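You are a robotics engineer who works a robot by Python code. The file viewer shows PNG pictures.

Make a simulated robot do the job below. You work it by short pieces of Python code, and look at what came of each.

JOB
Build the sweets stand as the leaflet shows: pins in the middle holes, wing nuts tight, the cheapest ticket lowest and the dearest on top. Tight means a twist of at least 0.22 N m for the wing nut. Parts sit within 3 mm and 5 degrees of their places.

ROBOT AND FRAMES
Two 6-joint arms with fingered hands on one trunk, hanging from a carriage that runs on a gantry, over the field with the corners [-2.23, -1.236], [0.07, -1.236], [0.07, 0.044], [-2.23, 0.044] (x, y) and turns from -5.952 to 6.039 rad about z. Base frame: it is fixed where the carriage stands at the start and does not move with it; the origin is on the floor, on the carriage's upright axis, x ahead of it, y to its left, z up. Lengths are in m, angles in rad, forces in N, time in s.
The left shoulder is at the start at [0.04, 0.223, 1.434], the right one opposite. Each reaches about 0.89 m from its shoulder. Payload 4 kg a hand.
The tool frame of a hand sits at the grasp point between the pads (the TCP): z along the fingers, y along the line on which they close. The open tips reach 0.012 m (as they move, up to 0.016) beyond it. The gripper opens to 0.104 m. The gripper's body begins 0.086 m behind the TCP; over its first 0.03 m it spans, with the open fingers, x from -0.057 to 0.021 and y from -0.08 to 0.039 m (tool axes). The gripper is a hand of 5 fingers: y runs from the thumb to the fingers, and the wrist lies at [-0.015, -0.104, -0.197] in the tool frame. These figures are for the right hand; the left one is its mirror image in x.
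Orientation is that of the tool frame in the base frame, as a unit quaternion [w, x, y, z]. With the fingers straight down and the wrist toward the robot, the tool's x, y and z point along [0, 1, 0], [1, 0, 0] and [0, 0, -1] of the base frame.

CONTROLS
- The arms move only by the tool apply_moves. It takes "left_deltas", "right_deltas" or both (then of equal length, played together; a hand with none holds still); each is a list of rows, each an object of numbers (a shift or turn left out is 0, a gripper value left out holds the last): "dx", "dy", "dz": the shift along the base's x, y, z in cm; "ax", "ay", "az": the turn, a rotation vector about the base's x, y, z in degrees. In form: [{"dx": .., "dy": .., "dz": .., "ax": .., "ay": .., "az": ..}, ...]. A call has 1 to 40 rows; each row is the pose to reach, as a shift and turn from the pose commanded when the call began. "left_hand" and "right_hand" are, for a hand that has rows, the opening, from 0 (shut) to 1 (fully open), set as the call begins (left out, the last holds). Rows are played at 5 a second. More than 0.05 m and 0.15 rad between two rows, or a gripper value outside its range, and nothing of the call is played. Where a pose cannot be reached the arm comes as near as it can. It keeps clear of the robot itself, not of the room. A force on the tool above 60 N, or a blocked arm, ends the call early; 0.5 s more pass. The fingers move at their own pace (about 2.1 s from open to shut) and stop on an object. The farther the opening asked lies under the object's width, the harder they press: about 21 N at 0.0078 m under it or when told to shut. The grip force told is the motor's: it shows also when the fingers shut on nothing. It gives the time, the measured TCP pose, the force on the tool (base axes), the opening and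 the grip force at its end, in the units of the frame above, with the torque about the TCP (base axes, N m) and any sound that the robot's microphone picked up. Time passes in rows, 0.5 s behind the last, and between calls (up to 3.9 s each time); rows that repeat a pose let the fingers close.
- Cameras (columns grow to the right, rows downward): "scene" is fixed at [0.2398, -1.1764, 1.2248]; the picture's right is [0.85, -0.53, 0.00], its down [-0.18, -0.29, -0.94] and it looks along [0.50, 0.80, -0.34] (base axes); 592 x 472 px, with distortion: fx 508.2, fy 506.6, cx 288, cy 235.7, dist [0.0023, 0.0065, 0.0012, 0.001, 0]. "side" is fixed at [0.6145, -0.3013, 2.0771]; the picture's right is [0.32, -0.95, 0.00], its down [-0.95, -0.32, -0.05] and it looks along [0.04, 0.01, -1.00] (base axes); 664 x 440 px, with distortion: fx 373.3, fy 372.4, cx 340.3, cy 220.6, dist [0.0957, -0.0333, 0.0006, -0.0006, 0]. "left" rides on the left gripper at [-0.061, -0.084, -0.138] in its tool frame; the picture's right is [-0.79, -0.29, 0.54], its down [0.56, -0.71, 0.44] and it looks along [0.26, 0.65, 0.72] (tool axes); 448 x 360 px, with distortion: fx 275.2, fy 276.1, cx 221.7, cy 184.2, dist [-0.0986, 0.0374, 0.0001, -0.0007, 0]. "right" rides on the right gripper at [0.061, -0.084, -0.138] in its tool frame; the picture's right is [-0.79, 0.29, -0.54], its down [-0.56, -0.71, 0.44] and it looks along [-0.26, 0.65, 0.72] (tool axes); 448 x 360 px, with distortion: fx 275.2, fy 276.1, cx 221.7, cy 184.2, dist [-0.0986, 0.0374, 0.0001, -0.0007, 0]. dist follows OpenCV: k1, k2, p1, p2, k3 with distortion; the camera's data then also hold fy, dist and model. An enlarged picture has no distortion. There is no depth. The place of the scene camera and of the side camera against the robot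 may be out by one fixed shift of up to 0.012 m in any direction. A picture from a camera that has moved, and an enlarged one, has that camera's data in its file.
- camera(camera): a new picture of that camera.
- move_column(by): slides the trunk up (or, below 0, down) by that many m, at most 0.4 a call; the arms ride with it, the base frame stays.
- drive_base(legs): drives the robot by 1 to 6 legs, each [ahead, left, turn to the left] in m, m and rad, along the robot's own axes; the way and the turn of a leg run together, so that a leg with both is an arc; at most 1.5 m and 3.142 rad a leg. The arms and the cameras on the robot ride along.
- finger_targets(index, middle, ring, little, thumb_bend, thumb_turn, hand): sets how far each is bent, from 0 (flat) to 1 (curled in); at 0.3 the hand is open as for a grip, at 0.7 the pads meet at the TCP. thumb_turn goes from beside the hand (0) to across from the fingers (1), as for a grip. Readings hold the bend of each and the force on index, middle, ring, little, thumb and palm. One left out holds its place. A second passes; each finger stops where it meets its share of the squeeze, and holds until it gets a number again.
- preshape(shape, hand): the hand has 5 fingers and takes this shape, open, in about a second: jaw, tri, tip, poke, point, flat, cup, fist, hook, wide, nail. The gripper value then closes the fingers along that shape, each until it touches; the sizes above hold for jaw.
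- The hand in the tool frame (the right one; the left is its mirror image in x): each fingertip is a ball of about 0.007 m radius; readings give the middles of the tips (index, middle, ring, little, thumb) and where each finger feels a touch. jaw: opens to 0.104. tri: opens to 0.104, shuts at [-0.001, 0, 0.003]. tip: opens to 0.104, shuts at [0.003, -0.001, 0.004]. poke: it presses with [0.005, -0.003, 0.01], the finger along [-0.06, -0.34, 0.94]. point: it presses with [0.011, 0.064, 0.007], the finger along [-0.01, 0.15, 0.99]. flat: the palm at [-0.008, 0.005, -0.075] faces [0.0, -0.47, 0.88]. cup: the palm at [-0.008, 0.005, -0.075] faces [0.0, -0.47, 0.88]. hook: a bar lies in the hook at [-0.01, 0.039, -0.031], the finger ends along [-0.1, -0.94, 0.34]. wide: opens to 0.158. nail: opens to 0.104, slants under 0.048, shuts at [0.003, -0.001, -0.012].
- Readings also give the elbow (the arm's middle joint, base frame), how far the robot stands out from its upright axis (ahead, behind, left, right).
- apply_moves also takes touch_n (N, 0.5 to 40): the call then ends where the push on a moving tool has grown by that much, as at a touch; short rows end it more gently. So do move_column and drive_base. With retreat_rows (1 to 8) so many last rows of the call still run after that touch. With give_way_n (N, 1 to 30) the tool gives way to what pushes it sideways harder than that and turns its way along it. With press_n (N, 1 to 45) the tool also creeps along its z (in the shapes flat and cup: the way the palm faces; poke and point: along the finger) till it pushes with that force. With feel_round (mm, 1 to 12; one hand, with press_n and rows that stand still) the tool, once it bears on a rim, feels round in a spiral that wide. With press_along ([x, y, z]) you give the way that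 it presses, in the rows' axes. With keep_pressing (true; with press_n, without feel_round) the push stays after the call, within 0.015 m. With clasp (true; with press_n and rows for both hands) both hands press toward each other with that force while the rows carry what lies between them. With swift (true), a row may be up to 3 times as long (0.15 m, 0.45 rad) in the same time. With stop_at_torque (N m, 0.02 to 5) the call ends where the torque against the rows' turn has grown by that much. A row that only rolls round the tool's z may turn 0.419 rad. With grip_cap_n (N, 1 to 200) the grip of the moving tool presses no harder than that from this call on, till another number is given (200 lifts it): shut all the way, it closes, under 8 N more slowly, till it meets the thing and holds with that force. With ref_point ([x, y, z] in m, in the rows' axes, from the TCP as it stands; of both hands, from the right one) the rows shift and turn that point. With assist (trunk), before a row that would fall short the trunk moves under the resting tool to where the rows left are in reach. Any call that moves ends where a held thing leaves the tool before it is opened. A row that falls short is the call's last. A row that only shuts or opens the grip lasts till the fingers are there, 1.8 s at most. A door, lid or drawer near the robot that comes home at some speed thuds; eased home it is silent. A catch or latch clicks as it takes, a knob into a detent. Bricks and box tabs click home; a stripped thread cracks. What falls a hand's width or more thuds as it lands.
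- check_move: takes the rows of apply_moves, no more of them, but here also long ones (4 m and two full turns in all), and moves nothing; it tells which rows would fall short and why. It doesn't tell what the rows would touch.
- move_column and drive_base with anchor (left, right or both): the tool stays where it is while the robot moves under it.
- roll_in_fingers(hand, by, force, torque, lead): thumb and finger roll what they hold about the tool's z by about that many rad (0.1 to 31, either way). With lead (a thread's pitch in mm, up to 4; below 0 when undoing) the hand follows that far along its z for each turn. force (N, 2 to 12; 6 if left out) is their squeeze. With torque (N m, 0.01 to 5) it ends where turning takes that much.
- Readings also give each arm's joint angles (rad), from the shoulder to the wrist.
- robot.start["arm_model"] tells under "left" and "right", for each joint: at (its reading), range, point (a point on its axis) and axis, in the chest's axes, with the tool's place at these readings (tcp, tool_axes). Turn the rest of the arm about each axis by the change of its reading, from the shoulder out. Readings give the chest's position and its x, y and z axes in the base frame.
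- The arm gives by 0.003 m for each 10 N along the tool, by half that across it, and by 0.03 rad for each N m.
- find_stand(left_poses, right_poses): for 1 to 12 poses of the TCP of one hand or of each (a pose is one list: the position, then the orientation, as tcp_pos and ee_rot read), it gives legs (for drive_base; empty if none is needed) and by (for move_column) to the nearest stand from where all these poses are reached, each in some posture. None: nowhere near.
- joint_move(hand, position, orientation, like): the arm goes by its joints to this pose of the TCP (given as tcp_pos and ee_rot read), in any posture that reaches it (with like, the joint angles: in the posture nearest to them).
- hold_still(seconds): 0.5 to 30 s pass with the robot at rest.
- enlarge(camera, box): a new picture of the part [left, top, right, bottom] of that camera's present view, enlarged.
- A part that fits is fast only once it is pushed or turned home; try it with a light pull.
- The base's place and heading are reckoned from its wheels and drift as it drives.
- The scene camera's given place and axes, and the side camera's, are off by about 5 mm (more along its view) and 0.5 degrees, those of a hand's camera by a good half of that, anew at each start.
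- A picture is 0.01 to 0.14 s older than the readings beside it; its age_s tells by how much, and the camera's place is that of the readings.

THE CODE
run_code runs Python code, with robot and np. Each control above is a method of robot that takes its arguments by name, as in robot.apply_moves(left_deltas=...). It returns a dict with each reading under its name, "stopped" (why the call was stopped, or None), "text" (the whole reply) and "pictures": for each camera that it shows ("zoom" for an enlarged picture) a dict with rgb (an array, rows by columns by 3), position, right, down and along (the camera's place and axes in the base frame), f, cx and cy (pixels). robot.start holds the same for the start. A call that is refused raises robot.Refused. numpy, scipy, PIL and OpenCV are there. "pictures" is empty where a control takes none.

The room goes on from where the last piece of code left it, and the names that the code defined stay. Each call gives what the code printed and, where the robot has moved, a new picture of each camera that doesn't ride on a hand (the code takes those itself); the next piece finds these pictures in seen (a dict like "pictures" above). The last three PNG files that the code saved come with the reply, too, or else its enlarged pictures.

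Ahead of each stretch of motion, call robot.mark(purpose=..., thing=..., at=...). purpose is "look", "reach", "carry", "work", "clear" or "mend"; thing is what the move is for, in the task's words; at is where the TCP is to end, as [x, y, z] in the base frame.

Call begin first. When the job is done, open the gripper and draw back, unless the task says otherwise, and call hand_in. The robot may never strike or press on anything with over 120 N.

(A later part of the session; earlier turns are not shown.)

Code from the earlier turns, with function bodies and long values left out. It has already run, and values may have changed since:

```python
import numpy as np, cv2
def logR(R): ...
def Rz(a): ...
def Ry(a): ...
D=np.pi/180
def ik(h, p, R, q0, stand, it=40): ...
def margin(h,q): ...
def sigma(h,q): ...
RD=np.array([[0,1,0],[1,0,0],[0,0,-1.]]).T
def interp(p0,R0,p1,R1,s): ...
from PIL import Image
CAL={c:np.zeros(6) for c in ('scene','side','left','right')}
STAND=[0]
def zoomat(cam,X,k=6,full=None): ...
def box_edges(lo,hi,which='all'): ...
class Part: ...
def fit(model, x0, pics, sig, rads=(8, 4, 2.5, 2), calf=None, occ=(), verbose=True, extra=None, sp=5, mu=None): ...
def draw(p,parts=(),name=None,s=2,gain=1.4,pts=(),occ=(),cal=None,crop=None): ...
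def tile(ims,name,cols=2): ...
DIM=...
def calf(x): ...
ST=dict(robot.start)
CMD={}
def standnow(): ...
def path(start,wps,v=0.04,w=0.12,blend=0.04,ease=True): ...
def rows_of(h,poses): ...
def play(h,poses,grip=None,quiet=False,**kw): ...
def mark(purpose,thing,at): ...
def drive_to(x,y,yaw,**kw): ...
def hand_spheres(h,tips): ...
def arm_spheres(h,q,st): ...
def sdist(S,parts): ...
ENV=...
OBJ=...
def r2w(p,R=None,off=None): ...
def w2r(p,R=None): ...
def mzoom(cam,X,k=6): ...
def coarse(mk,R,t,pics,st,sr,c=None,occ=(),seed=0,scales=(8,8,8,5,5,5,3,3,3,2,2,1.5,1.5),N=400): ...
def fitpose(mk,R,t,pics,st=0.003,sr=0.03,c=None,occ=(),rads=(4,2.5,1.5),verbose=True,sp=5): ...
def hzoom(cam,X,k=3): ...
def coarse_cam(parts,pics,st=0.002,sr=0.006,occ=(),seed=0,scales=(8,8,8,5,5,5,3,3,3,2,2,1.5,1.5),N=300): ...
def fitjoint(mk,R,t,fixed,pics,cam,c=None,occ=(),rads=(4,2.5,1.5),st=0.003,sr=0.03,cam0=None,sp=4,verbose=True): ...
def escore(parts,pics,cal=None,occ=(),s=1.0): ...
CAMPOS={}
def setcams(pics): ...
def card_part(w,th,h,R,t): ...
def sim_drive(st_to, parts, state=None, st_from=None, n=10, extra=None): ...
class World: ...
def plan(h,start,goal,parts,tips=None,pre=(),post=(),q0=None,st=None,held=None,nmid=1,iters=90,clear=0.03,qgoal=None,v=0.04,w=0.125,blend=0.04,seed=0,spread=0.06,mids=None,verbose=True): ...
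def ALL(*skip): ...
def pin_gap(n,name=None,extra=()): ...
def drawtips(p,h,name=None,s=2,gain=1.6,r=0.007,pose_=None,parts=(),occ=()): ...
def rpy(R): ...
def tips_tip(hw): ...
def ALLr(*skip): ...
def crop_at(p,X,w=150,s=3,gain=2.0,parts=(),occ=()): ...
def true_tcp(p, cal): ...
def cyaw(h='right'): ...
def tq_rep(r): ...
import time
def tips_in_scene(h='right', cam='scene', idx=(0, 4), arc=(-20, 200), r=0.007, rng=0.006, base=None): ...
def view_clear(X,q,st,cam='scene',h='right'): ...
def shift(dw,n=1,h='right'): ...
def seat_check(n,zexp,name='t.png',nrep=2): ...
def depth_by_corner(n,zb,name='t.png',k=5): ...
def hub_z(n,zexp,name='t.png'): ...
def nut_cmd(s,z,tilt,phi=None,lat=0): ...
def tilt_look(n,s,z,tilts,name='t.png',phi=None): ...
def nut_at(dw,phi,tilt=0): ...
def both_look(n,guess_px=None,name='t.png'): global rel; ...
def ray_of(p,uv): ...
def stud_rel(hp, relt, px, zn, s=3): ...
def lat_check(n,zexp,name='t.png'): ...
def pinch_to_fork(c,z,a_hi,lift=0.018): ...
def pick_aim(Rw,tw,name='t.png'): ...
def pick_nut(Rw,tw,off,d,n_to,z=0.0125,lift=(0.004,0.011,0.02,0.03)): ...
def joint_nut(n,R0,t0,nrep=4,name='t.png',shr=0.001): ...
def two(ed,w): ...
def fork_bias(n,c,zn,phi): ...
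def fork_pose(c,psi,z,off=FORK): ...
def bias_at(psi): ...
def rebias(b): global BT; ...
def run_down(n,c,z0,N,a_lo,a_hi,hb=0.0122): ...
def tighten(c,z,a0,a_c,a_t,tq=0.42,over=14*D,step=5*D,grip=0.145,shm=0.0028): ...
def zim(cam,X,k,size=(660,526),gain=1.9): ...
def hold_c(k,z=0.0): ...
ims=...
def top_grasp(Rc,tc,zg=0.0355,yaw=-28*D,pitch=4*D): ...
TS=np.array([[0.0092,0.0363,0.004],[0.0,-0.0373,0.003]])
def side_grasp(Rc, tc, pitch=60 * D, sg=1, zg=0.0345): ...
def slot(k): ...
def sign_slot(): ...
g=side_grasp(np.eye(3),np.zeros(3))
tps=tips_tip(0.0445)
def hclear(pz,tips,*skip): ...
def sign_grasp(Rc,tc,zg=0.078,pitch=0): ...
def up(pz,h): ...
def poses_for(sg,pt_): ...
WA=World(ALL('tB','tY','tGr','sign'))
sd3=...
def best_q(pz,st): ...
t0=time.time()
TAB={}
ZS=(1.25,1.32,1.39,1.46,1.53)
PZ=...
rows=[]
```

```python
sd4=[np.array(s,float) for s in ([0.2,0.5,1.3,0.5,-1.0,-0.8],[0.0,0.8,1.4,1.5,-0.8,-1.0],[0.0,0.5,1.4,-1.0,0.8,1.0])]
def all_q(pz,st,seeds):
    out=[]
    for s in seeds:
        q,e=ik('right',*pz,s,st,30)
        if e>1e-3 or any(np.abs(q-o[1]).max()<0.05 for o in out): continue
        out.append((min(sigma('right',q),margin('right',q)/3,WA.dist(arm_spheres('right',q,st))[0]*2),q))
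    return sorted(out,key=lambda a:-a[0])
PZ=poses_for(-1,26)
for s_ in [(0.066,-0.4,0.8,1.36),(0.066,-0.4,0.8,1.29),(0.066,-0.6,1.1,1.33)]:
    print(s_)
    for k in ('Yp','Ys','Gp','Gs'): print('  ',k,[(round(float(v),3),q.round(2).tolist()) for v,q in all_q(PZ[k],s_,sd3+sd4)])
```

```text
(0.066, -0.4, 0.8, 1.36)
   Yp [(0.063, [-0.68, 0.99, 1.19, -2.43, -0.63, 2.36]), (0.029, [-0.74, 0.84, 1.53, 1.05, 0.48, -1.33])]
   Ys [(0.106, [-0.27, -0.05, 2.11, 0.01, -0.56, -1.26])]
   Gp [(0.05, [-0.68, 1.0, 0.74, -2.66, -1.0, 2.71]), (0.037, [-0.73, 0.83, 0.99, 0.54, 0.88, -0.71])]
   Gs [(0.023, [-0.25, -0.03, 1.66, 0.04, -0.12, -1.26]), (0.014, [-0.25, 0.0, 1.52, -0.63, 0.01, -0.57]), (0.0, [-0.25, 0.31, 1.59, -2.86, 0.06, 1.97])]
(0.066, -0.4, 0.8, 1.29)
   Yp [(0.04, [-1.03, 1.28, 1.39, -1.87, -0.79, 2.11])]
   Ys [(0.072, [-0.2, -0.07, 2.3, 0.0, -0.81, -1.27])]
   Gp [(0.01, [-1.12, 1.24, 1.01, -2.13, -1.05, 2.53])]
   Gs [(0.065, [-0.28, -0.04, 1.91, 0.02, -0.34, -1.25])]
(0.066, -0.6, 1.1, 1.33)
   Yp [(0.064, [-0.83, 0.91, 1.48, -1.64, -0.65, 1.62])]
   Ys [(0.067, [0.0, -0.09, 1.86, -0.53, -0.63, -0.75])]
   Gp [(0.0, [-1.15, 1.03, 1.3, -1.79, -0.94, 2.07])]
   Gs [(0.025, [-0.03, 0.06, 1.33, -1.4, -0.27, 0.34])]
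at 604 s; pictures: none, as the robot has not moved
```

```python
def tick_path(pick,place,n=7):
    # place -> pick, coarse
    a=(place[0]+[0,0,0.018],place[1]); b=(a[0]+[-0.04,-0.02,0.0],place[1]); d=up(pick,0.05); c=(np.array([b[0][0]+0.02,d[0][1]*0.5+b[0][1]*0.5,max(b[0][2],d[0][2])]),interp(*b,*d,0.5)[1])
    return [place,a,b,interp(*b,*c,0.5),c,interp(*c,*d,0.5),d,pick]
def path_q(P,st,seeds):
    best=(-1,None)
    for v,q in all_q(P[0],st,seeds)[:2]:
        Q=[q]; m=v
        for pz in P[1:]:
            if m<=max(best[0],0.02): break
            q2,e=ik('right',*pz,q,st,25)
            if e>1e-3 or np.abs(q2-q).max()>1.3: m=-1; break
            q=q2; Q.append(q); m=min(m,sigma('right',q),margin('right',q)/3,WA.dist(arm_spheres('right',q,st))[0]*2)
        if len(Q)==len(P) and m>best[0]: best=(m,np.array(Q))
    return best
sd5=[np.array(s,float) for s in ([0.0,0.1,1.8,0,-0.8,-1.2],[0.2,0.3,1.3,-0.5,-1.4,2.0],[0.0,0.3,1.4,0.0,0.8,-1.0])]
t0=time.time(); R5={}
for sg,pt_ in ((-1,26),(1,57)):
    PZ=poses_for(sg,pt_)
    for T in 'YG':
        P=tick_path(PZ[T+'p'],PZ[T+'s']); res=[]
        ys=(-0.9,-0.8,-0.7,-0.6,-0.5,-0.4) if sg==-1 else (-0.5,-0.4,-0.3,-0.2,-0.1)
        for y in ys:
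            for yaw in (-0.1,0.2,0.5,0.8,1.1):
                for z in (1.05,1.15,1.25,1.35,1.45):
                    s_=(0.066,y,yaw,z); m,Q=path_q(P,s_,sd5)
                    if m>0.02: res.append((m,s_,Q))
        res.sort(key=lambda a:-a[0]); R5[(sg,T)]=res; print(sg,T,round(time.time()-t0))
        for m,s_,Q in res[:7]: print('  ',round(m,3),s_[1:],Q[0].round(1),Q[-1].round(1))
```

```text
-1 Y 7
   0.042 (-0.7, 1.1, 1.35) [ 0.2 -0.2  1.5 -0.8 -0.5 -0.5] [-0.5  0.7  1.4 -1.7 -0.4  1.3]
   0.042 (-0.6, 1.1, 1.35) [-0.  -0.1  1.8 -0.6 -0.6 -0.7] [-0.8  0.8  1.4 -1.8 -0.6  1.7]
   0.032 (-0.8, 1.1, 1.35) [ 0.5 -0.2  1.  -1.2 -0.4 -0.1] [-0.2  0.5  1.3 -1.5 -0.3  1. ]
   0.032 (-0.8, 1.1, 1.45) [ 0.6 -0.1  0.5 -2.  -0.4  0.9] [-0.1  0.4  0.9 -2.4 -0.4  1.8]
   0.029 (-0.7, 1.1, 1.45) [ 0.2 -0.   1.1 -1.5 -0.3  0.4] [-0.3  0.5  1.  -2.3 -0.5  1.9]
   0.027 (-0.9, 1.1, 1.25) [ 0.9 -0.2  0.6 -1.2 -0.5 -0. ] [-0.   0.2  1.6 -0.7 -0.5 -0.2]
   0.024 (-0.6, 1.1, 1.45) [-0.   0.   1.4 -1.2 -0.3  0.1] [-0.5  0.6  1.  -2.3 -0.6  2.1]
-1 G 15
   0.044 (-0.6, 1.1, 1.45) [ 0.1  0.1  0.8 -2.5 -0.4  1.6] [-0.6  0.7  0.8 -2.5 -0.9  2.4]
   0.027 (-0.4, 0.2, 1.35) [ 0.1 -0.3  1.1 -1.7  0.4  0. ] [ 0.3  0.5  0.5 -0.9  1.  -0.1]
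   0.021 (-0.5, 1.1, 1.45) [-0.2  0.2  1.5  1.8  0.3 -2.7] [-0.6  0.5  0.6  0.5  1.1 -0.8]
1 Y 21
   0.039 (-0.1, 0.5, 1.45) [-0.1 -0.   1.8 -0.8 -1.5  2.3] [ 0.2  0.6  0.5 -0.3 -0.6  2.6]
   0.037 (-0.2, 0.5, 1.45) [ 0.  -0.2  1.6 -1.  -1.5  2.3] [ 0.1  0.5  0.8 -0.4 -0.9  2.6]
   0.031 (-0.3, 0.8, 1.45) [ 0.  -0.1  1.6 -0.9 -1.7  2.5] [-0.3  0.6  1.1 -0.2 -1.1  2.9]
1 G 29
   0.047 (-0.2, 0.5, 1.35) [ 0.  -0.2  1.5 -1.  -1.4  2.4] [-0.2  0.9  1.   0.1 -0.9  2.5]
   0.023 (-0.3, 0.5, 1.45) [ 0.3 -0.3  0.8 -1.2 -1.2  2.8] [ 0.1  0.5  0.7 -0.3 -0.8  2.6]
at 604 s; pictures: none, as the robot has not moved
```

```python
sd6=[np.array(s,float) for s in ([0.0,-0.1,1.7,-0.7,-0.6,-0.6],[0.1,0.1,0.9,-2.3,-0.5,1.5])]
PZ=poses_for(-1,26); t0=time.time(); R6=[]
for y in (-0.75,-0.68,-0.61,-0.54):
    for yaw in (1.0,1.15,1.3,1.45):
        row={}
        for T in 'YG':
            P=tick_path(PZ[T+'p'],PZ[T+'s']); b=(-1,None,None)
            for z in (1.2,1.25,1.3,1.35,1.4,1.44,1.48):
                m,Q=path_q(P,(0.066,y,yaw,z),sd6)
                if m>b[0]: b=(m,z,Q)
            row[T]=b
        for T in 'BS':
            row[T]=max(((min(best_q(PZ[T+'p'],(0.066,y,yaw,z))[0],best_q(PZ[T+'s'],(0.066,y,yaw,z))[0]),z,None) for z in (1.42,1.47,1.52)),key=lambda a:a[0])
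        R6.append((y,yaw,row)); print(y,yaw,{k:(round(float(v[0]),3),v[1]) for k,v in row.items()})
print(time.time()-t0)
```

```text
-0.75 1.0 {'Y': (0.025, 1.48), 'G': (0.029, 1.3), 'B': (0.031, 1.42), 'S': (-1.0, 1.42)}
-0.75 1.15 {'Y': (0.044, 1.3), 'G': (0.034, 1.35), 'B': (0.073, 1.42), 'S': (-1.0, 1.42)}
-0.75 1.3 {'Y': (0.058, 1.35), 'G': (0.041, 1.4), 'B': (0.09, 1.47), 'S': (0.036, 1.42)}
-0.75 1.45 {'Y': (0.058, 1.4), 'G': (0.041, 1.44), 'B': (0.098, 1.52), 'S': (0.059, 1.47)}
-0.68 1.0 {'Y': (0.024, 1.4), 'G': (0.028, 1.4), 'B': (0.055, 1.52), 'S': (0.021, 1.42)}
-0.68 1.15 {'Y': (0.048, 1.35), 'G': (0.045, 1.44), 'B': (0.101, 1.47), 'S': (0.068, 1.42)}
-0.68 1.3 {'Y': (0.049, 1.4), 'G': (0.046, 1.44), 'B': (0.097, 1.52), 'S': (0.076, 1.47)}
-0.68 1.45 {'Y': (0.054, 1.44), 'G': (0.045, 1.48), 'B': (0.06, 1.52), 'S': (0.06, 1.52)}
-0.61 1.0 {'Y': (0.031, 1.4), 'G': (0.039, 1.44), 'B': (0.065, 1.52), 'S': (0.083, 1.42)}
-0.61 1.15 {'Y': (0.044, 1.35), 'G': (0.043, 1.44), 'B': (0.09, 1.52), 'S': (0.072, 1.47)}
-0.61 1.3 {'Y': (0.05, 1.4), 'G': (0.043, 1.44), 'B': (0.07, 1.52), 'S': (0.056, 1.47)}
-0.61 1.45 {'Y': (0.054, 1.48), 'G': (0.024, 1.44), 'B': (0.03, 1.52), 'S': (0.035, 1.52)}
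-0.54 1.0 {'Y': (0.029, 1.35), 'G': (0.037, 1.44), 'B': (0.08, 1.52), 'S': (0.067, 1.47)}
-0.54 1.15 {'Y': (0.037, 1.4), 'G': (0.044, 1.44), 'B': (0.08, 1.52), 'S': (0.049, 1.47)}
-0.54 1.3 {'Y': (0.044, 1.48), 'G': (0.031, 1.44), 'B': (0.047, 1.52), 'S': (0.032, 1.47)}
-0.54 1.45 {'Y': (0.033, 1.48), 'G': (-1.0, None), 'B': (0.01, 1.52), 'S': (-1.0, 1.42)}
12.990997314453125
at 604 s; pictures: none, as the robot has not moved
```

```python
print(list(ENV.keys()))
for s_ in [(0.066,-0.68,1.25,1.43),(0.066,-0.64,1.2,1.43),(0.066,-0.72,1.35,1.43)]:
    print(s_)
    for T,dst,src_ in (('Y','white','tY'),('G','base','tGr')):
        P=tick_path(PZ[T+'p'],PZ[T+'s']); m,Q=path_q(P,s_,sd6)
        if Q is None: print(T,'none'); continue
        print('  ',T,round(m,3),Q[0].round(2),Q[-1].round(2),[round(float(sigma('right',q)),3) for q in Q],'view',round(view_clear(slot(dst)[1]+[0,0,0.015],Q[1],s_),3),round(view_clear(OBJ[src_].t+[0,0,0.03],Q[-1],s_),3))
    for k,X in (('Bp',OBJ['tB'].t),('Bs',slot('red')[1]),('Sp',OBJ['sign'].t),('Ss',sign_slot()[1])):
        v,q=best_q(PZ[k],s_); print('  ',k,round(v,3),q.round(2),'view',round(view_clear(X+[0,0,0.02],q,s_),3),round(view_clear(X+[0,0,0.02],q,s_,'side'),3))
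```

```text
['table', 'wall', 'upper', 'goods', 'leaflet', 'table2']
(0.066, -0.68, 1.25, 1.43)
   Y 0.039 [ 0.06  0.08  1.36 -1.13 -0.43  0.11] [-0.54  0.63  1.1  -1.99 -0.61  1.79] [0.039, 0.042, 0.043, 0.045, 0.049, 0.057, 0.063, 0.062] view 0.051 -0.038
   G 0.044 [ 0.21  0.17  0.73 -2.2  -0.42  1.34] [-0.78  0.7   0.97 -2.11 -0.83  2.15] [0.046, 0.044, 0.048, 0.049, 0.059, 0.072, 0.075, 0.07] view 0.019 -0.027
   Bp 0.104 [-0.55  0.69  1.53 -0.07 -1.2   2.09] view 0.079 0.057
   Bs 0.052 [ 0.65  0.02  1.3  -0.73 -1.85  1.36] view 0.088 0.075
   Sp 0.061 [-0.8   1.03  1.54  0.1  -0.76  1.94] view 0.107 0.073
   Ss 0.082 [ 0.91  0.34  0.95 -0.28 -1.46  0.86] view 0.119 0.013
(0.066, -0.64, 1.2, 1.43)
   Y 0.035 [-0.01  0.07  1.44 -1.09 -0.4   0.04] [-0.57  0.66  1.1  -2.07 -0.61  1.88] [0.035, 0.039, 0.039, 0.04, 0.045, 0.057, 0.064, 0.064] view 0.068 -0.036
   G 0.043 [ 0.12  0.17  0.85 -2.22 -0.38  1.34] [-0.77  0.72  0.92 -2.21 -0.86  2.24] [0.046, 0.043, 0.046, 0.048, 0.06, 0.073, 0.074, 0.068] view 0.019 -0.03
   Bp 0.103 [-0.59  0.71  1.54 -0.07 -1.14  2.09] view 0.089 0.057
   Bs 0.048 [ 0.58 -0.01  1.42 -0.76 -1.86  1.29] view 0.096 0.075
   Sp 0.056 [-0.84  1.05  1.53  0.07 -0.7   1.95] view 0.107 0.073
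   Ss 0.095 [ 0.84  0.33  1.1  -0.26 -1.52  0.82] view 0.109 0.013
(0.066, -0.72, 1.35, 1.43)
   Y 0.046 [ 0.09  0.16  1.3  -1.13 -0.5   0.21] [-0.56  0.62  1.1  -1.85 -0.65  1.72] [0.046, 0.049, 0.051, 0.055, 0.059, 0.063, 0.066, 0.064] view 0.023 -0.037
   G 0.045 [ 0.25  0.21  0.64 -2.12 -0.47  1.34] [-0.81  0.67  1.   -1.99 -0.85  2.07] [0.046, 0.045, 0.05, 0.053, 0.063, 0.075, 0.078, 0.071] view 0.019 -0.024
   Bp 0.099 [-0.59  0.72  1.54 -0.01 -1.23  2.18] view 0.083 0.057
   Bs 0.047 [ 0.68  0.12  1.24 -0.65 -1.87  1.43] view 0.074 0.075
   Sp 0.054 [-0.9   1.08  1.55  0.1  -0.76  2.11] view 0.103 0.073
   Ss 0.071 [ 0.94  0.42  0.86 -0.26 -1.43  0.91] view 0.123 0.013
at 604 s; pictures: none, as the robot has not moved
```

```python
STK=(0.066,-0.69,1.3,standnow()[3]); st=standnow()
sim_drive(STK,ALLr(),n=20)
for k in ('Bp','Bs'): v,q=best_q(PZ[k],STK); print(k,round(v,3),q.round(2),'view',round(view_clear((OBJ['tB'].t if k=='Bp' else slot('red')[1])+[0,0,0.02],q,STK),3))
pics=[mzoom('scene',OBJ['tB'].t+[0,0,0.02],4),mzoom('side',OBJ['tB'].t+[0,0,0.02],5)]; CAMPOS.clear(); setcams(pics)
mkT=lambda R,t: card_part(DIM['tw'],DIM['tt'],DIM['th'],R,t)
mkS=lambda R,t: card_part(DIM['gw'],DIM['gt'],DIM['gh'],R,t)
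for k in ('tY','tB','tGr'):
    P=OBJ[k]; R,t=fitpose(mkT,P.R,P.t,pics,st=np.array([0.001,0.001,0.0005]),sr=np.array([0.003,0.02,0.01]),occ=[v for kk,v in OBJ.items() if kk!=k],verbose=False); print(k,((t-P.t)*1000).round(2),rpy(R))
```

```text
drive left (0.317, 'goods', 'finger') ends [-0.1013 -0.2152  1.197 ]
drive right (0.0313, 'nut0', 'tip') ends [ 0.6907 -0.3296  1.1308]
Bp 0.086 [-0.29  0.48  0.96 -0.29 -0.87  2.11] view 0.123
Bs 0.107 [ 0.54  0.06  1.11 -0.66 -1.65  1.58] view 0.123
tY [ 0.13  0.09 -0.22] [-0.02 -0.21  0.11]
tB [ 0.12 -0.08 -0.09] [ 0.02 -0.3   0.08]
tGr [ 0.1   0.02 -0.09] [ 0.   -0.37 -0.05]
at 604 s; pictures: 1210_zoom.png, 1211_zoom.png
```

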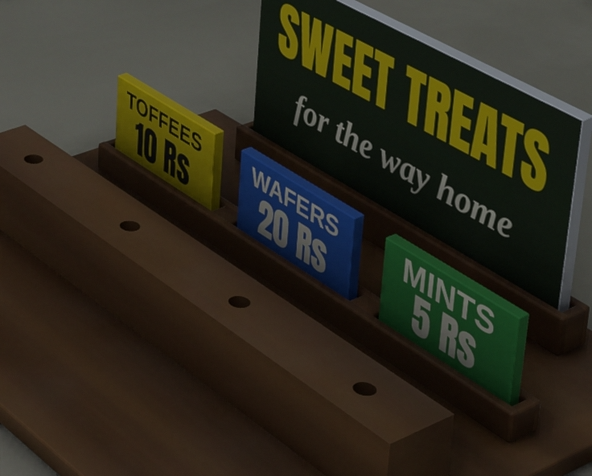

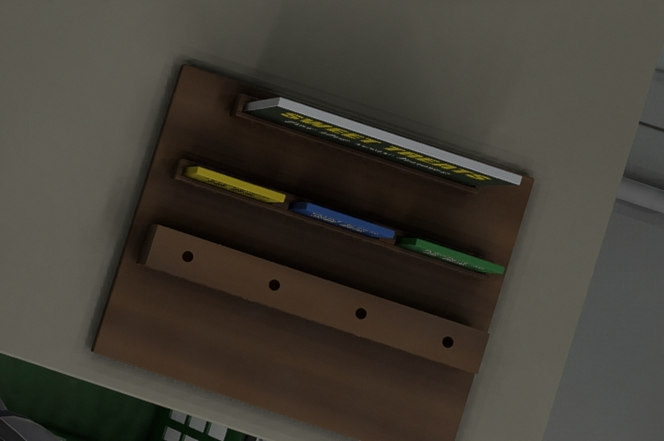

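```python
gB=top_grasp(OBJ['tB'].R,OBJ['tB'].t,yaw=-27*D)
mark('reach','blue ticket',w2r(*gB)[0])
r=drive_to(*STK[:3]); CAL['off%d'%STAND[0]]=np.array([0.003,-0.005,0.002]); st=standnow()
tp=tips_tip(0.016); hov=w2r(*up(gB,0.035)); qg,e=ik('right',*hov,np.array([-0.29,0.48,0.96,-0.29,-0.87,2.11]),st,50)
a=CMD['right']; print(a[0],cyaw()/D)
m1=(np.array([0.70,-0.54,1.08]),interp(*a,*hov,0.55)[1])
ps,qe=plan('right',a,hov,ALLr(),tips=tips_tip(0.0175),qgoal=qg,mids=[m1],post=[(hov[0]+[-0.006,0,0.05],hov[1])],iters=80,v=0.045,w=0.14,spread=0.04)
cm=robot.check_move(right_deltas=rows_of('right',ps)); print(cm['text'][:100])
def aim(parts_f,X,name='t.png',k=2.2,use_tips=True,lam=0.008,occ=(),arc=(-20,200)):
    # true minus commanded place of the right hand: its camera's view of known things, with the fingertips in the scene picture
    hp=hzoom('right',X,k); CAMPOS.clear(); setcams([hp]); parts=parts_f(); pc,Rc_=r2w(*CMD['right']); res=[]
    for s in range(3):
        c1=coarse_cam(parts,[hp],st=0.004,sr=0.001,occ=occ,seed=s,N=300,scales=(12,8,8,8,5,5,5,3,3,2,2,1.5))
        x={'right'+str(i):c1[i] for i in range(6)}; sig={'right'+str(i):(0.002 if i<3 else 0.002) for i in range(6)}
        x=fit(lambda x:parts,x,[hp],sig,rads=(3,2,1.5),calf=calf,occ=occ,sp=4,verbose=False); cal=calf(x)
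        pt,Rt=true_tcp(hp,cal); res.append((escore(parts,[hp],cal,occ),pt,Rt,cal)); print(round(res[-1][0]),'true-cmd',((pt-pc)*1000).round(2),np.degrees(logR(Rt@Rc_.T)).round(2))
    sc,pt,Rt,cal=max(res,key=lambda a:a[0]); ims=[draw(hp,parts,None,s=2,gain=1.8,cal=cal,occ=occ)[:716,:896]]
    for cam in ('scene','side'):
        p=zoomat(cam,pt,6); im=drawtips(p,'right',s=2,gain=2,pose_=w2r(pt,Rt)); h,w=im.shape[:2]; ims.append(im[h//2-358:h//2+358,w//2-270:w//2+270])
    Image.fromarray(np.hstack(ims)).save(name); return pt-pc
if 'every row' in cm['text']:
    r=play('right',ps,grip=0.16)
    d=aim(lambda:[OBJ['tB'],OBJ['tY'],OBJ['sign']],OBJ['tB'].t+[0,0.01,0.04]); d0,v,_=tips_in_scene(); print(d0*1000,v)
```

```text
stand [ 0.0665 -0.6914  1.2957  1.5407] [0.0644, -0.6903, 1.3] None
[ 0.6913 -0.3347  1.1302] 78.52165932161962
plan cost 0.91 rows 16 qual 0.075 dq 0.22 tight 4 (0.030122149079043155, 'red', 'tip') min 0.0180 q [-0.39  0.52  1.18 -0.22 -1.    2.08] mid [array([ 0.725, -0.485,  1.089])]
every row is in reach
right fingertips at the last pose, as now bent (base frame): [[0.744, -0.689, 
t=610.1 right p [ 0.725  -0.6886  0.881 ] err mm [ 0.6 -0.3  0.5] deg [-0.13  0.12  0.3 ] F [0.1, 0.2, 0.1] T [0.01, 0.01, 0.01] w 0.0169 g 0.0 ff [0.1, 0.0, 0.0, 0.0, 0.0, 0.0] q [-0.39  0.53  1.18 -0.22 -1.    2.07] chest z 1.5398 stopped None
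    {"right joints allow a turn about the tool's z of": [1.571, -0.873]}
229 true-cmd [-0.11  1.06  1.14] [-0.1   0.26  0.15]
230 true-cmd [-0.08  1.04  1.12] [-0.09  0.28  0.17]
229 true-cmd [-0.07  1.06  1.06] [-0.12  0.27  0.16]
tips [(np.float64(1.6), np.float64(-0.0), np.float64(3.73)), (np.float64(2.4), np.float64(0.6), np.float64(3.78))] joint 1.8 0.2
[ 1.2119 -1.3341 -0.178 ] [ 0.6275  0.6309 -0.4564]
at 610 s; pictures: scene, side, t.png
```

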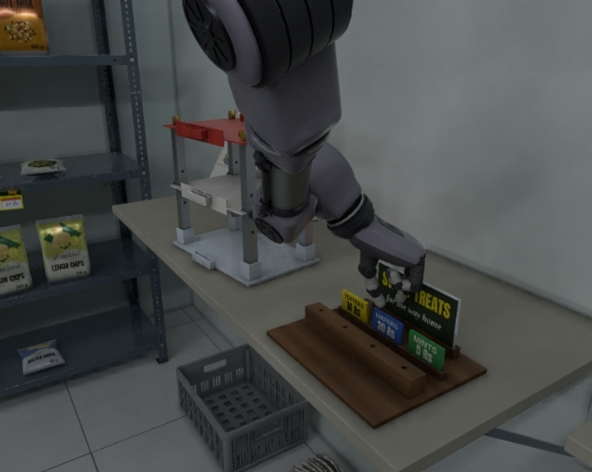

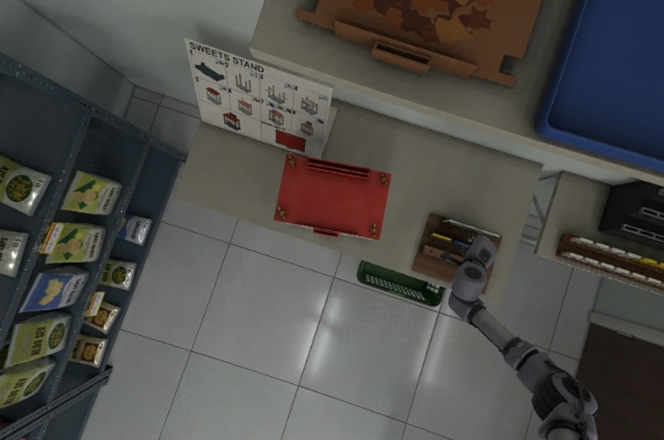

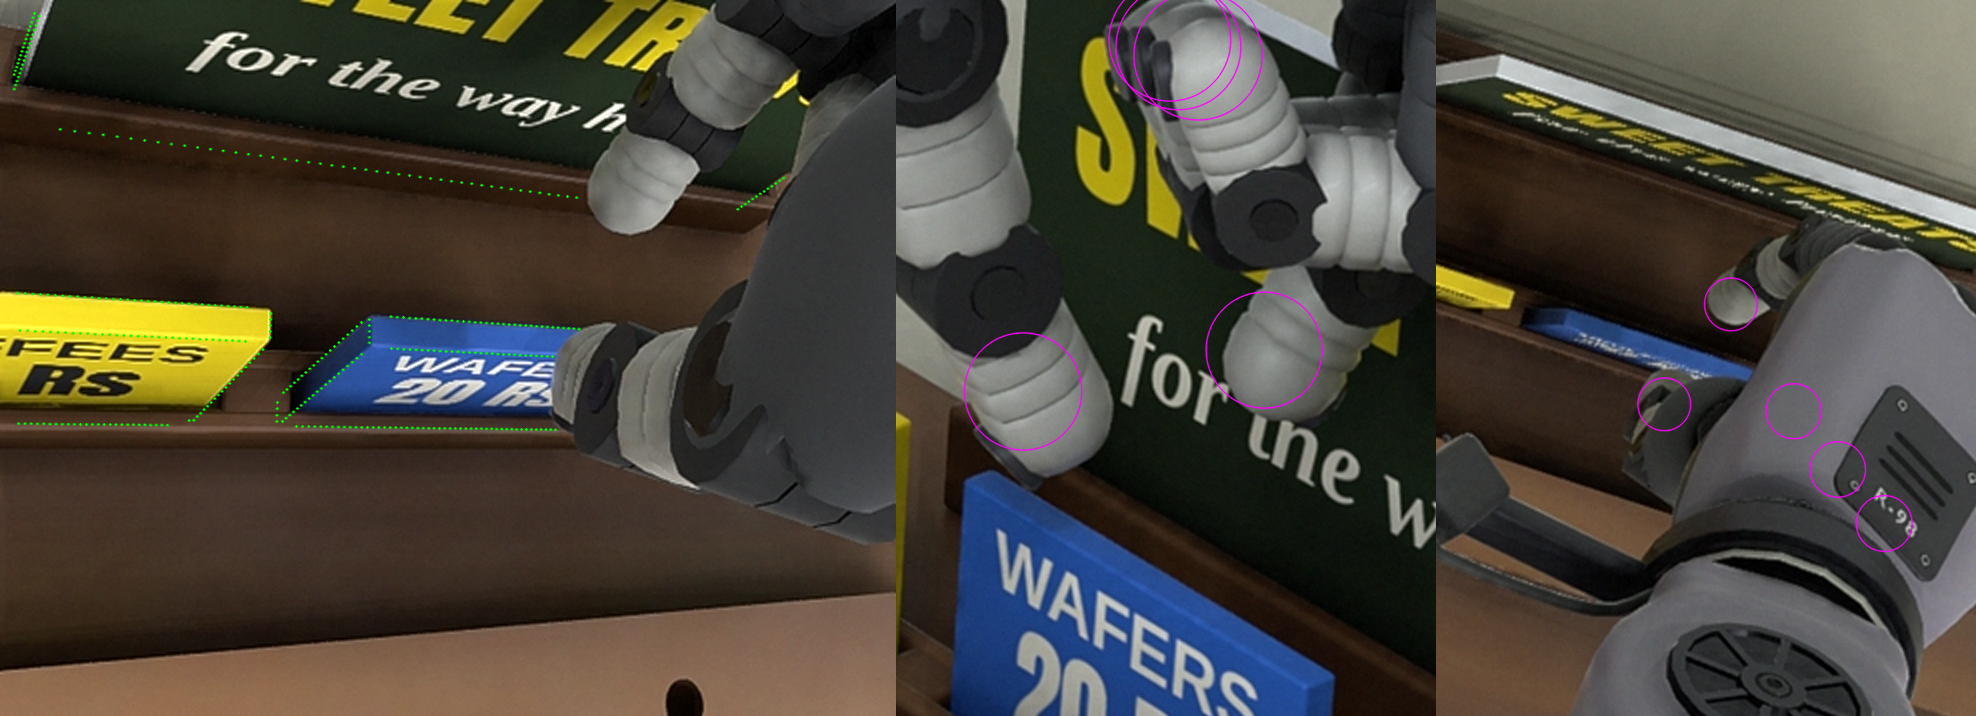

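```python
d=np.array([0.0007,-0.0003,-0.0008]); g=w2r(*gB); g=(g[0]-d,g[1])
r=play('right',path(CMD['right'],[up(g,0.02),g],v=0.013,blend=0.008),touch_n=6)
def card_fit(mk,R0,t0,X,k=(5,5,2.2),cams=('scene','side'),fixed=lambda:[],occ=(),name='t.png',nrep=3,st=0.002,sr=0.04,shr=0.0):
    pics=[mzoom(c,X,kk) for c,kk in zip(cams,k)]; hp=hzoom('right',X,k[2]); hp['sph'][:,3]-=shr; CAMPOS.clear(); setcams(pics+[hp]); F=fixed(); res=[]
    c=t0+R0@np.array([0,0,0.03]); pc,Rc_=r2w(*CMD['right'])
    for s in range(nrep):
        R1,t1=coarse(mk,R0,t0,pics,st,np.ones(3)*sr,c=c,occ=list(occ)+F,seed=s,scales=(8,8,5,5,3,3,2,2,1.5),N=400)
        c1=coarse_cam(F+[mk(R1,t1)],[hp],st=0.002,sr=0.001,occ=occ,seed=s,N=250)
        R2,t2,cj=fitjoint(mk,R1,t1,F,pics+[hp],'right',c=c,occ=occ,rads=(4,2.5,1.5),cam0=c1,verbose=False,sp=4,st=0.001,sr=0.03)
        sc=escore([mk(R2,t2)]+F,pics+[hp],cj,occ); res.append((sc,R2,t2,cj)); print(round(sc),t2.round(4),((t2-t0)*1000).round(2),rpy(R2),'hand',((true_tcp(hp,cj)[0]-pc)*1000).round(1))
    sc,R2,t2,cj=max(res,key=lambda a:a[0]); P=[mk(R2,t2)]+F
    ims=[cv2.resize(draw(p,P,None,s=2,gain=1.8,cal=cj,occ=occ),(990,780),interpolation=cv2.INTER_AREA) for p in pics+[hp]]
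    tile(ims,name,cols=2); return R2,t2
if not r['stopped']:
    r=play('right',[g]*3,grip=0.0,grip_cap_n=8); print(ST['right_fingertips'][0],ST['right_fingertips'][4])
    mark('carry','blue ticket',w2r(*top_grasp(*slot('red')))[0])
    r=play('right',[up(g,z) for z in (0.003,0.009,0.017,0.026)])
    Rt_,tt_=card_fit(mkT,OBJ['tB'].R,OBJ['tB'].t+[0,0,0.026],OBJ['tB'].t+[0,0,0.045],occ=[OBJ['tY'],OBJ['tGr'],OBJ['rack']])
```

```text
t=612.0 right p [ 0.7271 -0.6867  0.8472] err mm [3.4 1.3 0.9] deg [-0.13  0.12  0.3 ] F [-1.0, 0.8, 0.2] T [0.0, 0.02, 0.01] w 0.0169 g 0.1 ff [0.0, 0.0, 0.0, 0.1, 0.1, 0.1] q [-0.28  0.47  0.97 -0.3  -0.88  2.09] chest z 1.5398 stopped None
    {"right joints allow a turn about the tool's z of": [1.047, -0.698]}
t=613.5 right p [ 0.7266 -0.6872  0.8471] err mm [2.9 0.8 0.8] deg [-0.13  0.12  0.3 ] F [-1.1, -0.7, -0.1] T [0.0, 0.0, -0.01] w 0.0008 g 8.2 ff [6.9, 0.1, 0.0, 0.0, 7.0, 0.0] q [-0.28  0.47  0.97 -0.3  -0.88  2.09] chest z 1.5398 stopped None
    {'left_mean force': [-0.09, -0.2, -0.38], 'right_mean force': [-0.15, 0.03, 0.0], 'right_touch': [[0.0038, -0.0008, 0.003], None, None, None, [0.0016, -0.0035, 0.0036]], "right joints allow a turn about the tool's z of": [1.047, -0.698]}
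[0.0061, 0.0048, 0.0039] [-0.0008, -0.0095, 0.0028]
t=614.9 right p [ 0.7229 -0.6883  0.8732] err mm [-0.8 -0.3  0.9] deg [-0.07  0.02  0.3 ] F [0.2, 0.1, 0.1] T [-0.01, -0.01, 0.02] w 0.0007 g 7.7 ff [7.1, 0.0, 0.0, 0.0, 7.2, 0.1] q [-0.37  0.51  1.15 -0.24 -0.98  2.07] chest z 1.5398 stopped None
    {'right_touch': [[0.004, -0.0002, 0.0028], None, None, None, [0.001, -0.0033, 0.0035]], "right joints allow a turn about the tool's z of": [1.571, -0.873]}
314 [ 0.7277 -0.6906  0.8349] [-1.25 -0.47  2.36] [ 0.27 -0.1   2.22] hand [-0.7  2.2  2.5]
314 [ 0.7277 -0.6906  0.8349] [-1.25 -0.47  2.36] [ 0.27 -0.08  2.21] hand [-0.8  2.3  2.8]
313 [ 0.7277 -0.6906  0.8348] [-1.19 -0.43  2.32] [ 0.28 -0.15  2.23] hand [-0.5  2.   1.9]
at 615 s; pictures: scene, side, t.png
```

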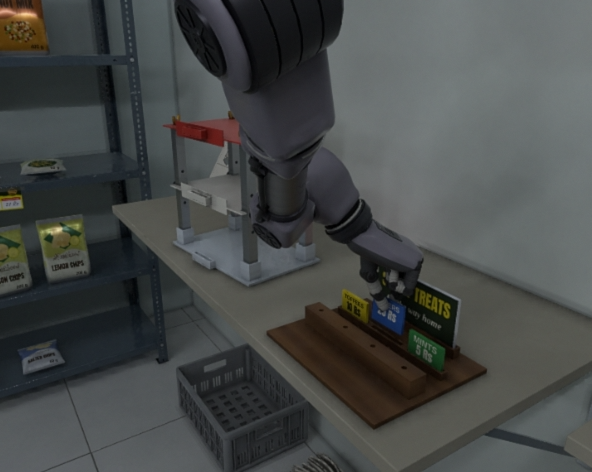

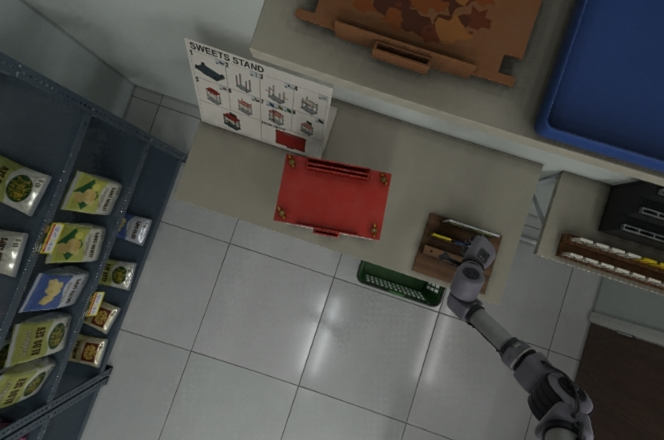

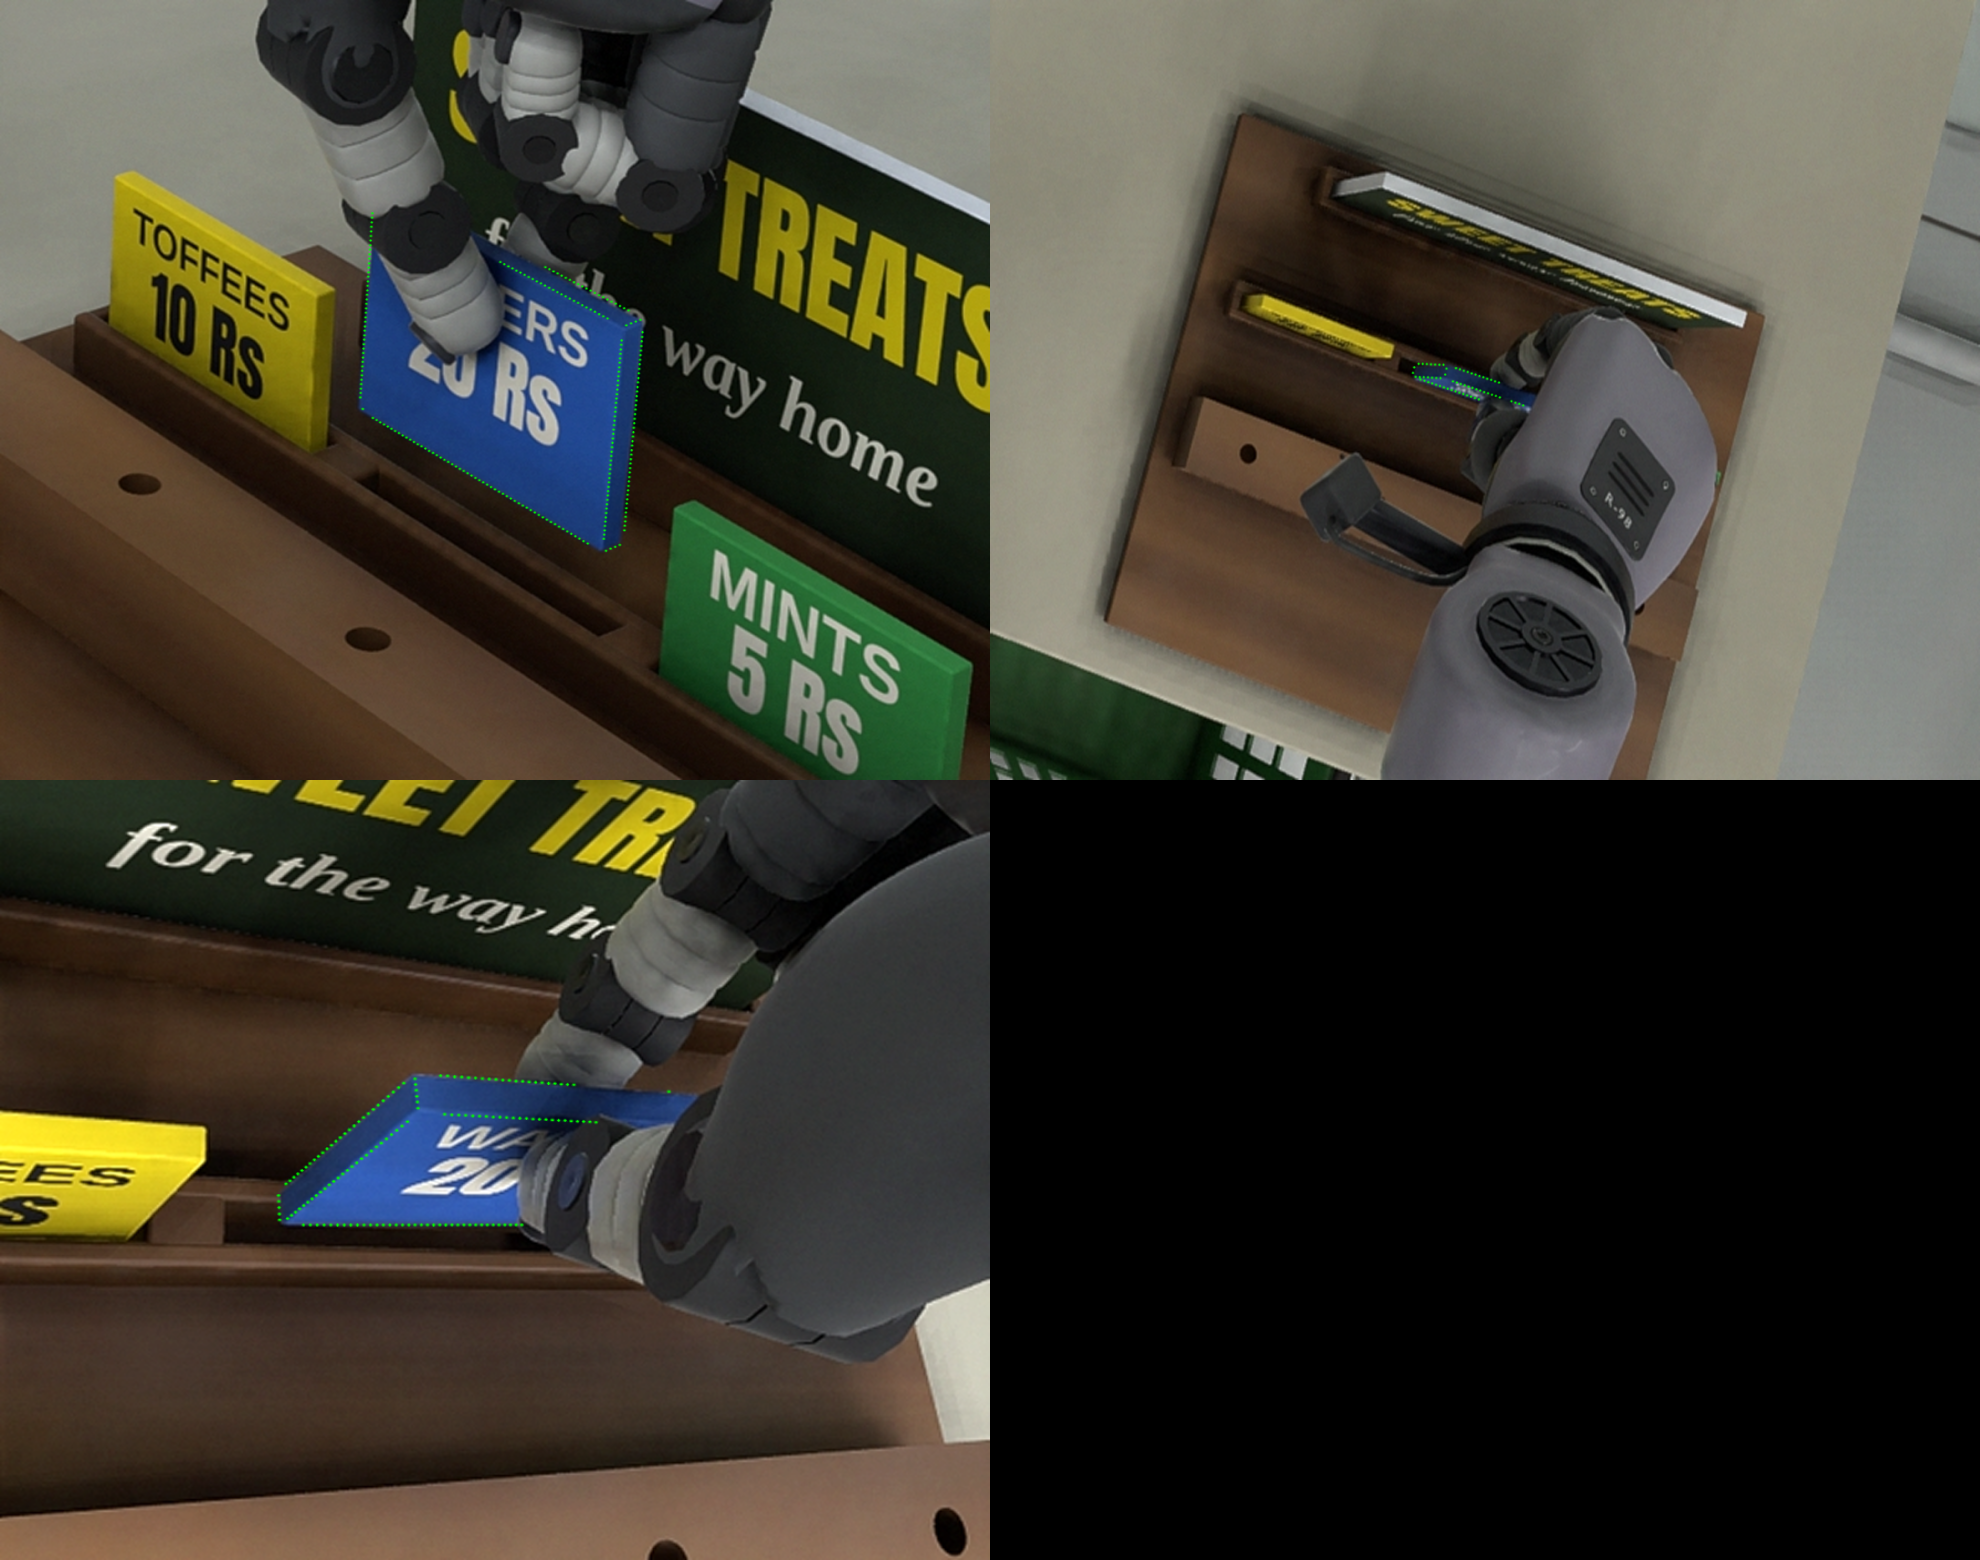

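```python
pc,Rc_=r2w(*CMD['right']); rel=(Rc_.T@Rt_,Rc_.T@(tt_-pc))
def slot_part(R,t,a=0.0072,b=0.0347,h=0.0134,ia=0.0033,ib=0.0308):
    # t: middle of the slot's mouth
    E=box_edges([-a,-b,-h],[a,b,0])+box_edges([-ia,-ib,-h],[ia,ib,0],'t')
    B=[([-a,-b,-h],[-ia,b,0]),([ia,-b,-h],[a,b,0]),([-a,-b,-h],[a,-ib,0]),([-a,ib,-h],[a,b,0])]
    return Part(E,B,R,t)
MO={}; ims=[]
for k in ('red','white','base','sign'):
    Rs,ts=slot(k) if k!='sign' else sign_slot(); big=k=='sign'; m=ts+[0,0,0.0183 if big else 0.0134]
    pics=[mzoom('scene',m,3.5 if big else 6)]+([mzoom('side',m,6)] if k in ('red','sign') else []); CAMPOS.clear(); setcams(pics)
    x0=dict(x=0.,y=0.,z=0.,a=0.0076 if big else 0.0072,b=0.085 if big else 0.0347,ia=0.0036 if big else 0.0033,ib=0.081 if big else 0.0308,h=0.0183 if big else 0.0134)
    sg=dict(x=0.0004,y=0.0004,z=0.001,a=0.0003,b=0.0005,ia=0.0005,ib=0.0005,h=0.001)
    mk=lambda x:[slot_part(Rs,m+Rs@np.array([x['x'],x['y'],x['z']]),x['a'],x['b'],x['h'],x['ia'],x['ib'])]
    x=fit(mk,x0,pics,sg,rads=(3,2,1.5),sp=3,verbose=False); print(k,{kk:round(float(v)*1000,2) for kk,v in x.items()})
    MO[k]=(Rs,m+Rs@np.array([x['x'],x['y'],x['z']]),x)
    for p in pics: ims.append(cv2.resize(crop_at(p,m,w=(560 if big else 420) if p['cam']=='scene' else (420 if big else 300),s=3 if p['cam']=='scene' else (2 if big else 3),gain=1.8,parts=mk(x)),(660,660)))
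tile(ims,'t.png',cols=3)
```

```text
red {'x': -0.18, 'y': -0.46, 'z': 0.08, 'a': 7.03, 'b': 34.71, 'ia': 3.11, 'ib': 30.86, 'h': 13.25}
white {'x': -0.01, 'y': -0.0, 'z': -0.14, 'a': 7.2, 'b': 34.71, 'ia': 3.5, 'ib': 30.82, 'h': 13.4}
base {'x': 0.02, 'y': -0.09, 'z': -1.11, 'a': 6.84, 'b': 34.49, 'ia': 3.37, 'ib': 30.83, 'h': 12.89}
sign {'x': 0.21, 'y': -0.36, 'z': 0.02, 'a': 7.48, 'b': 84.67, 'ia': 3.7, 'ib': 81.05, 'h': 16.85}
at 615 s; pictures: t.png
```

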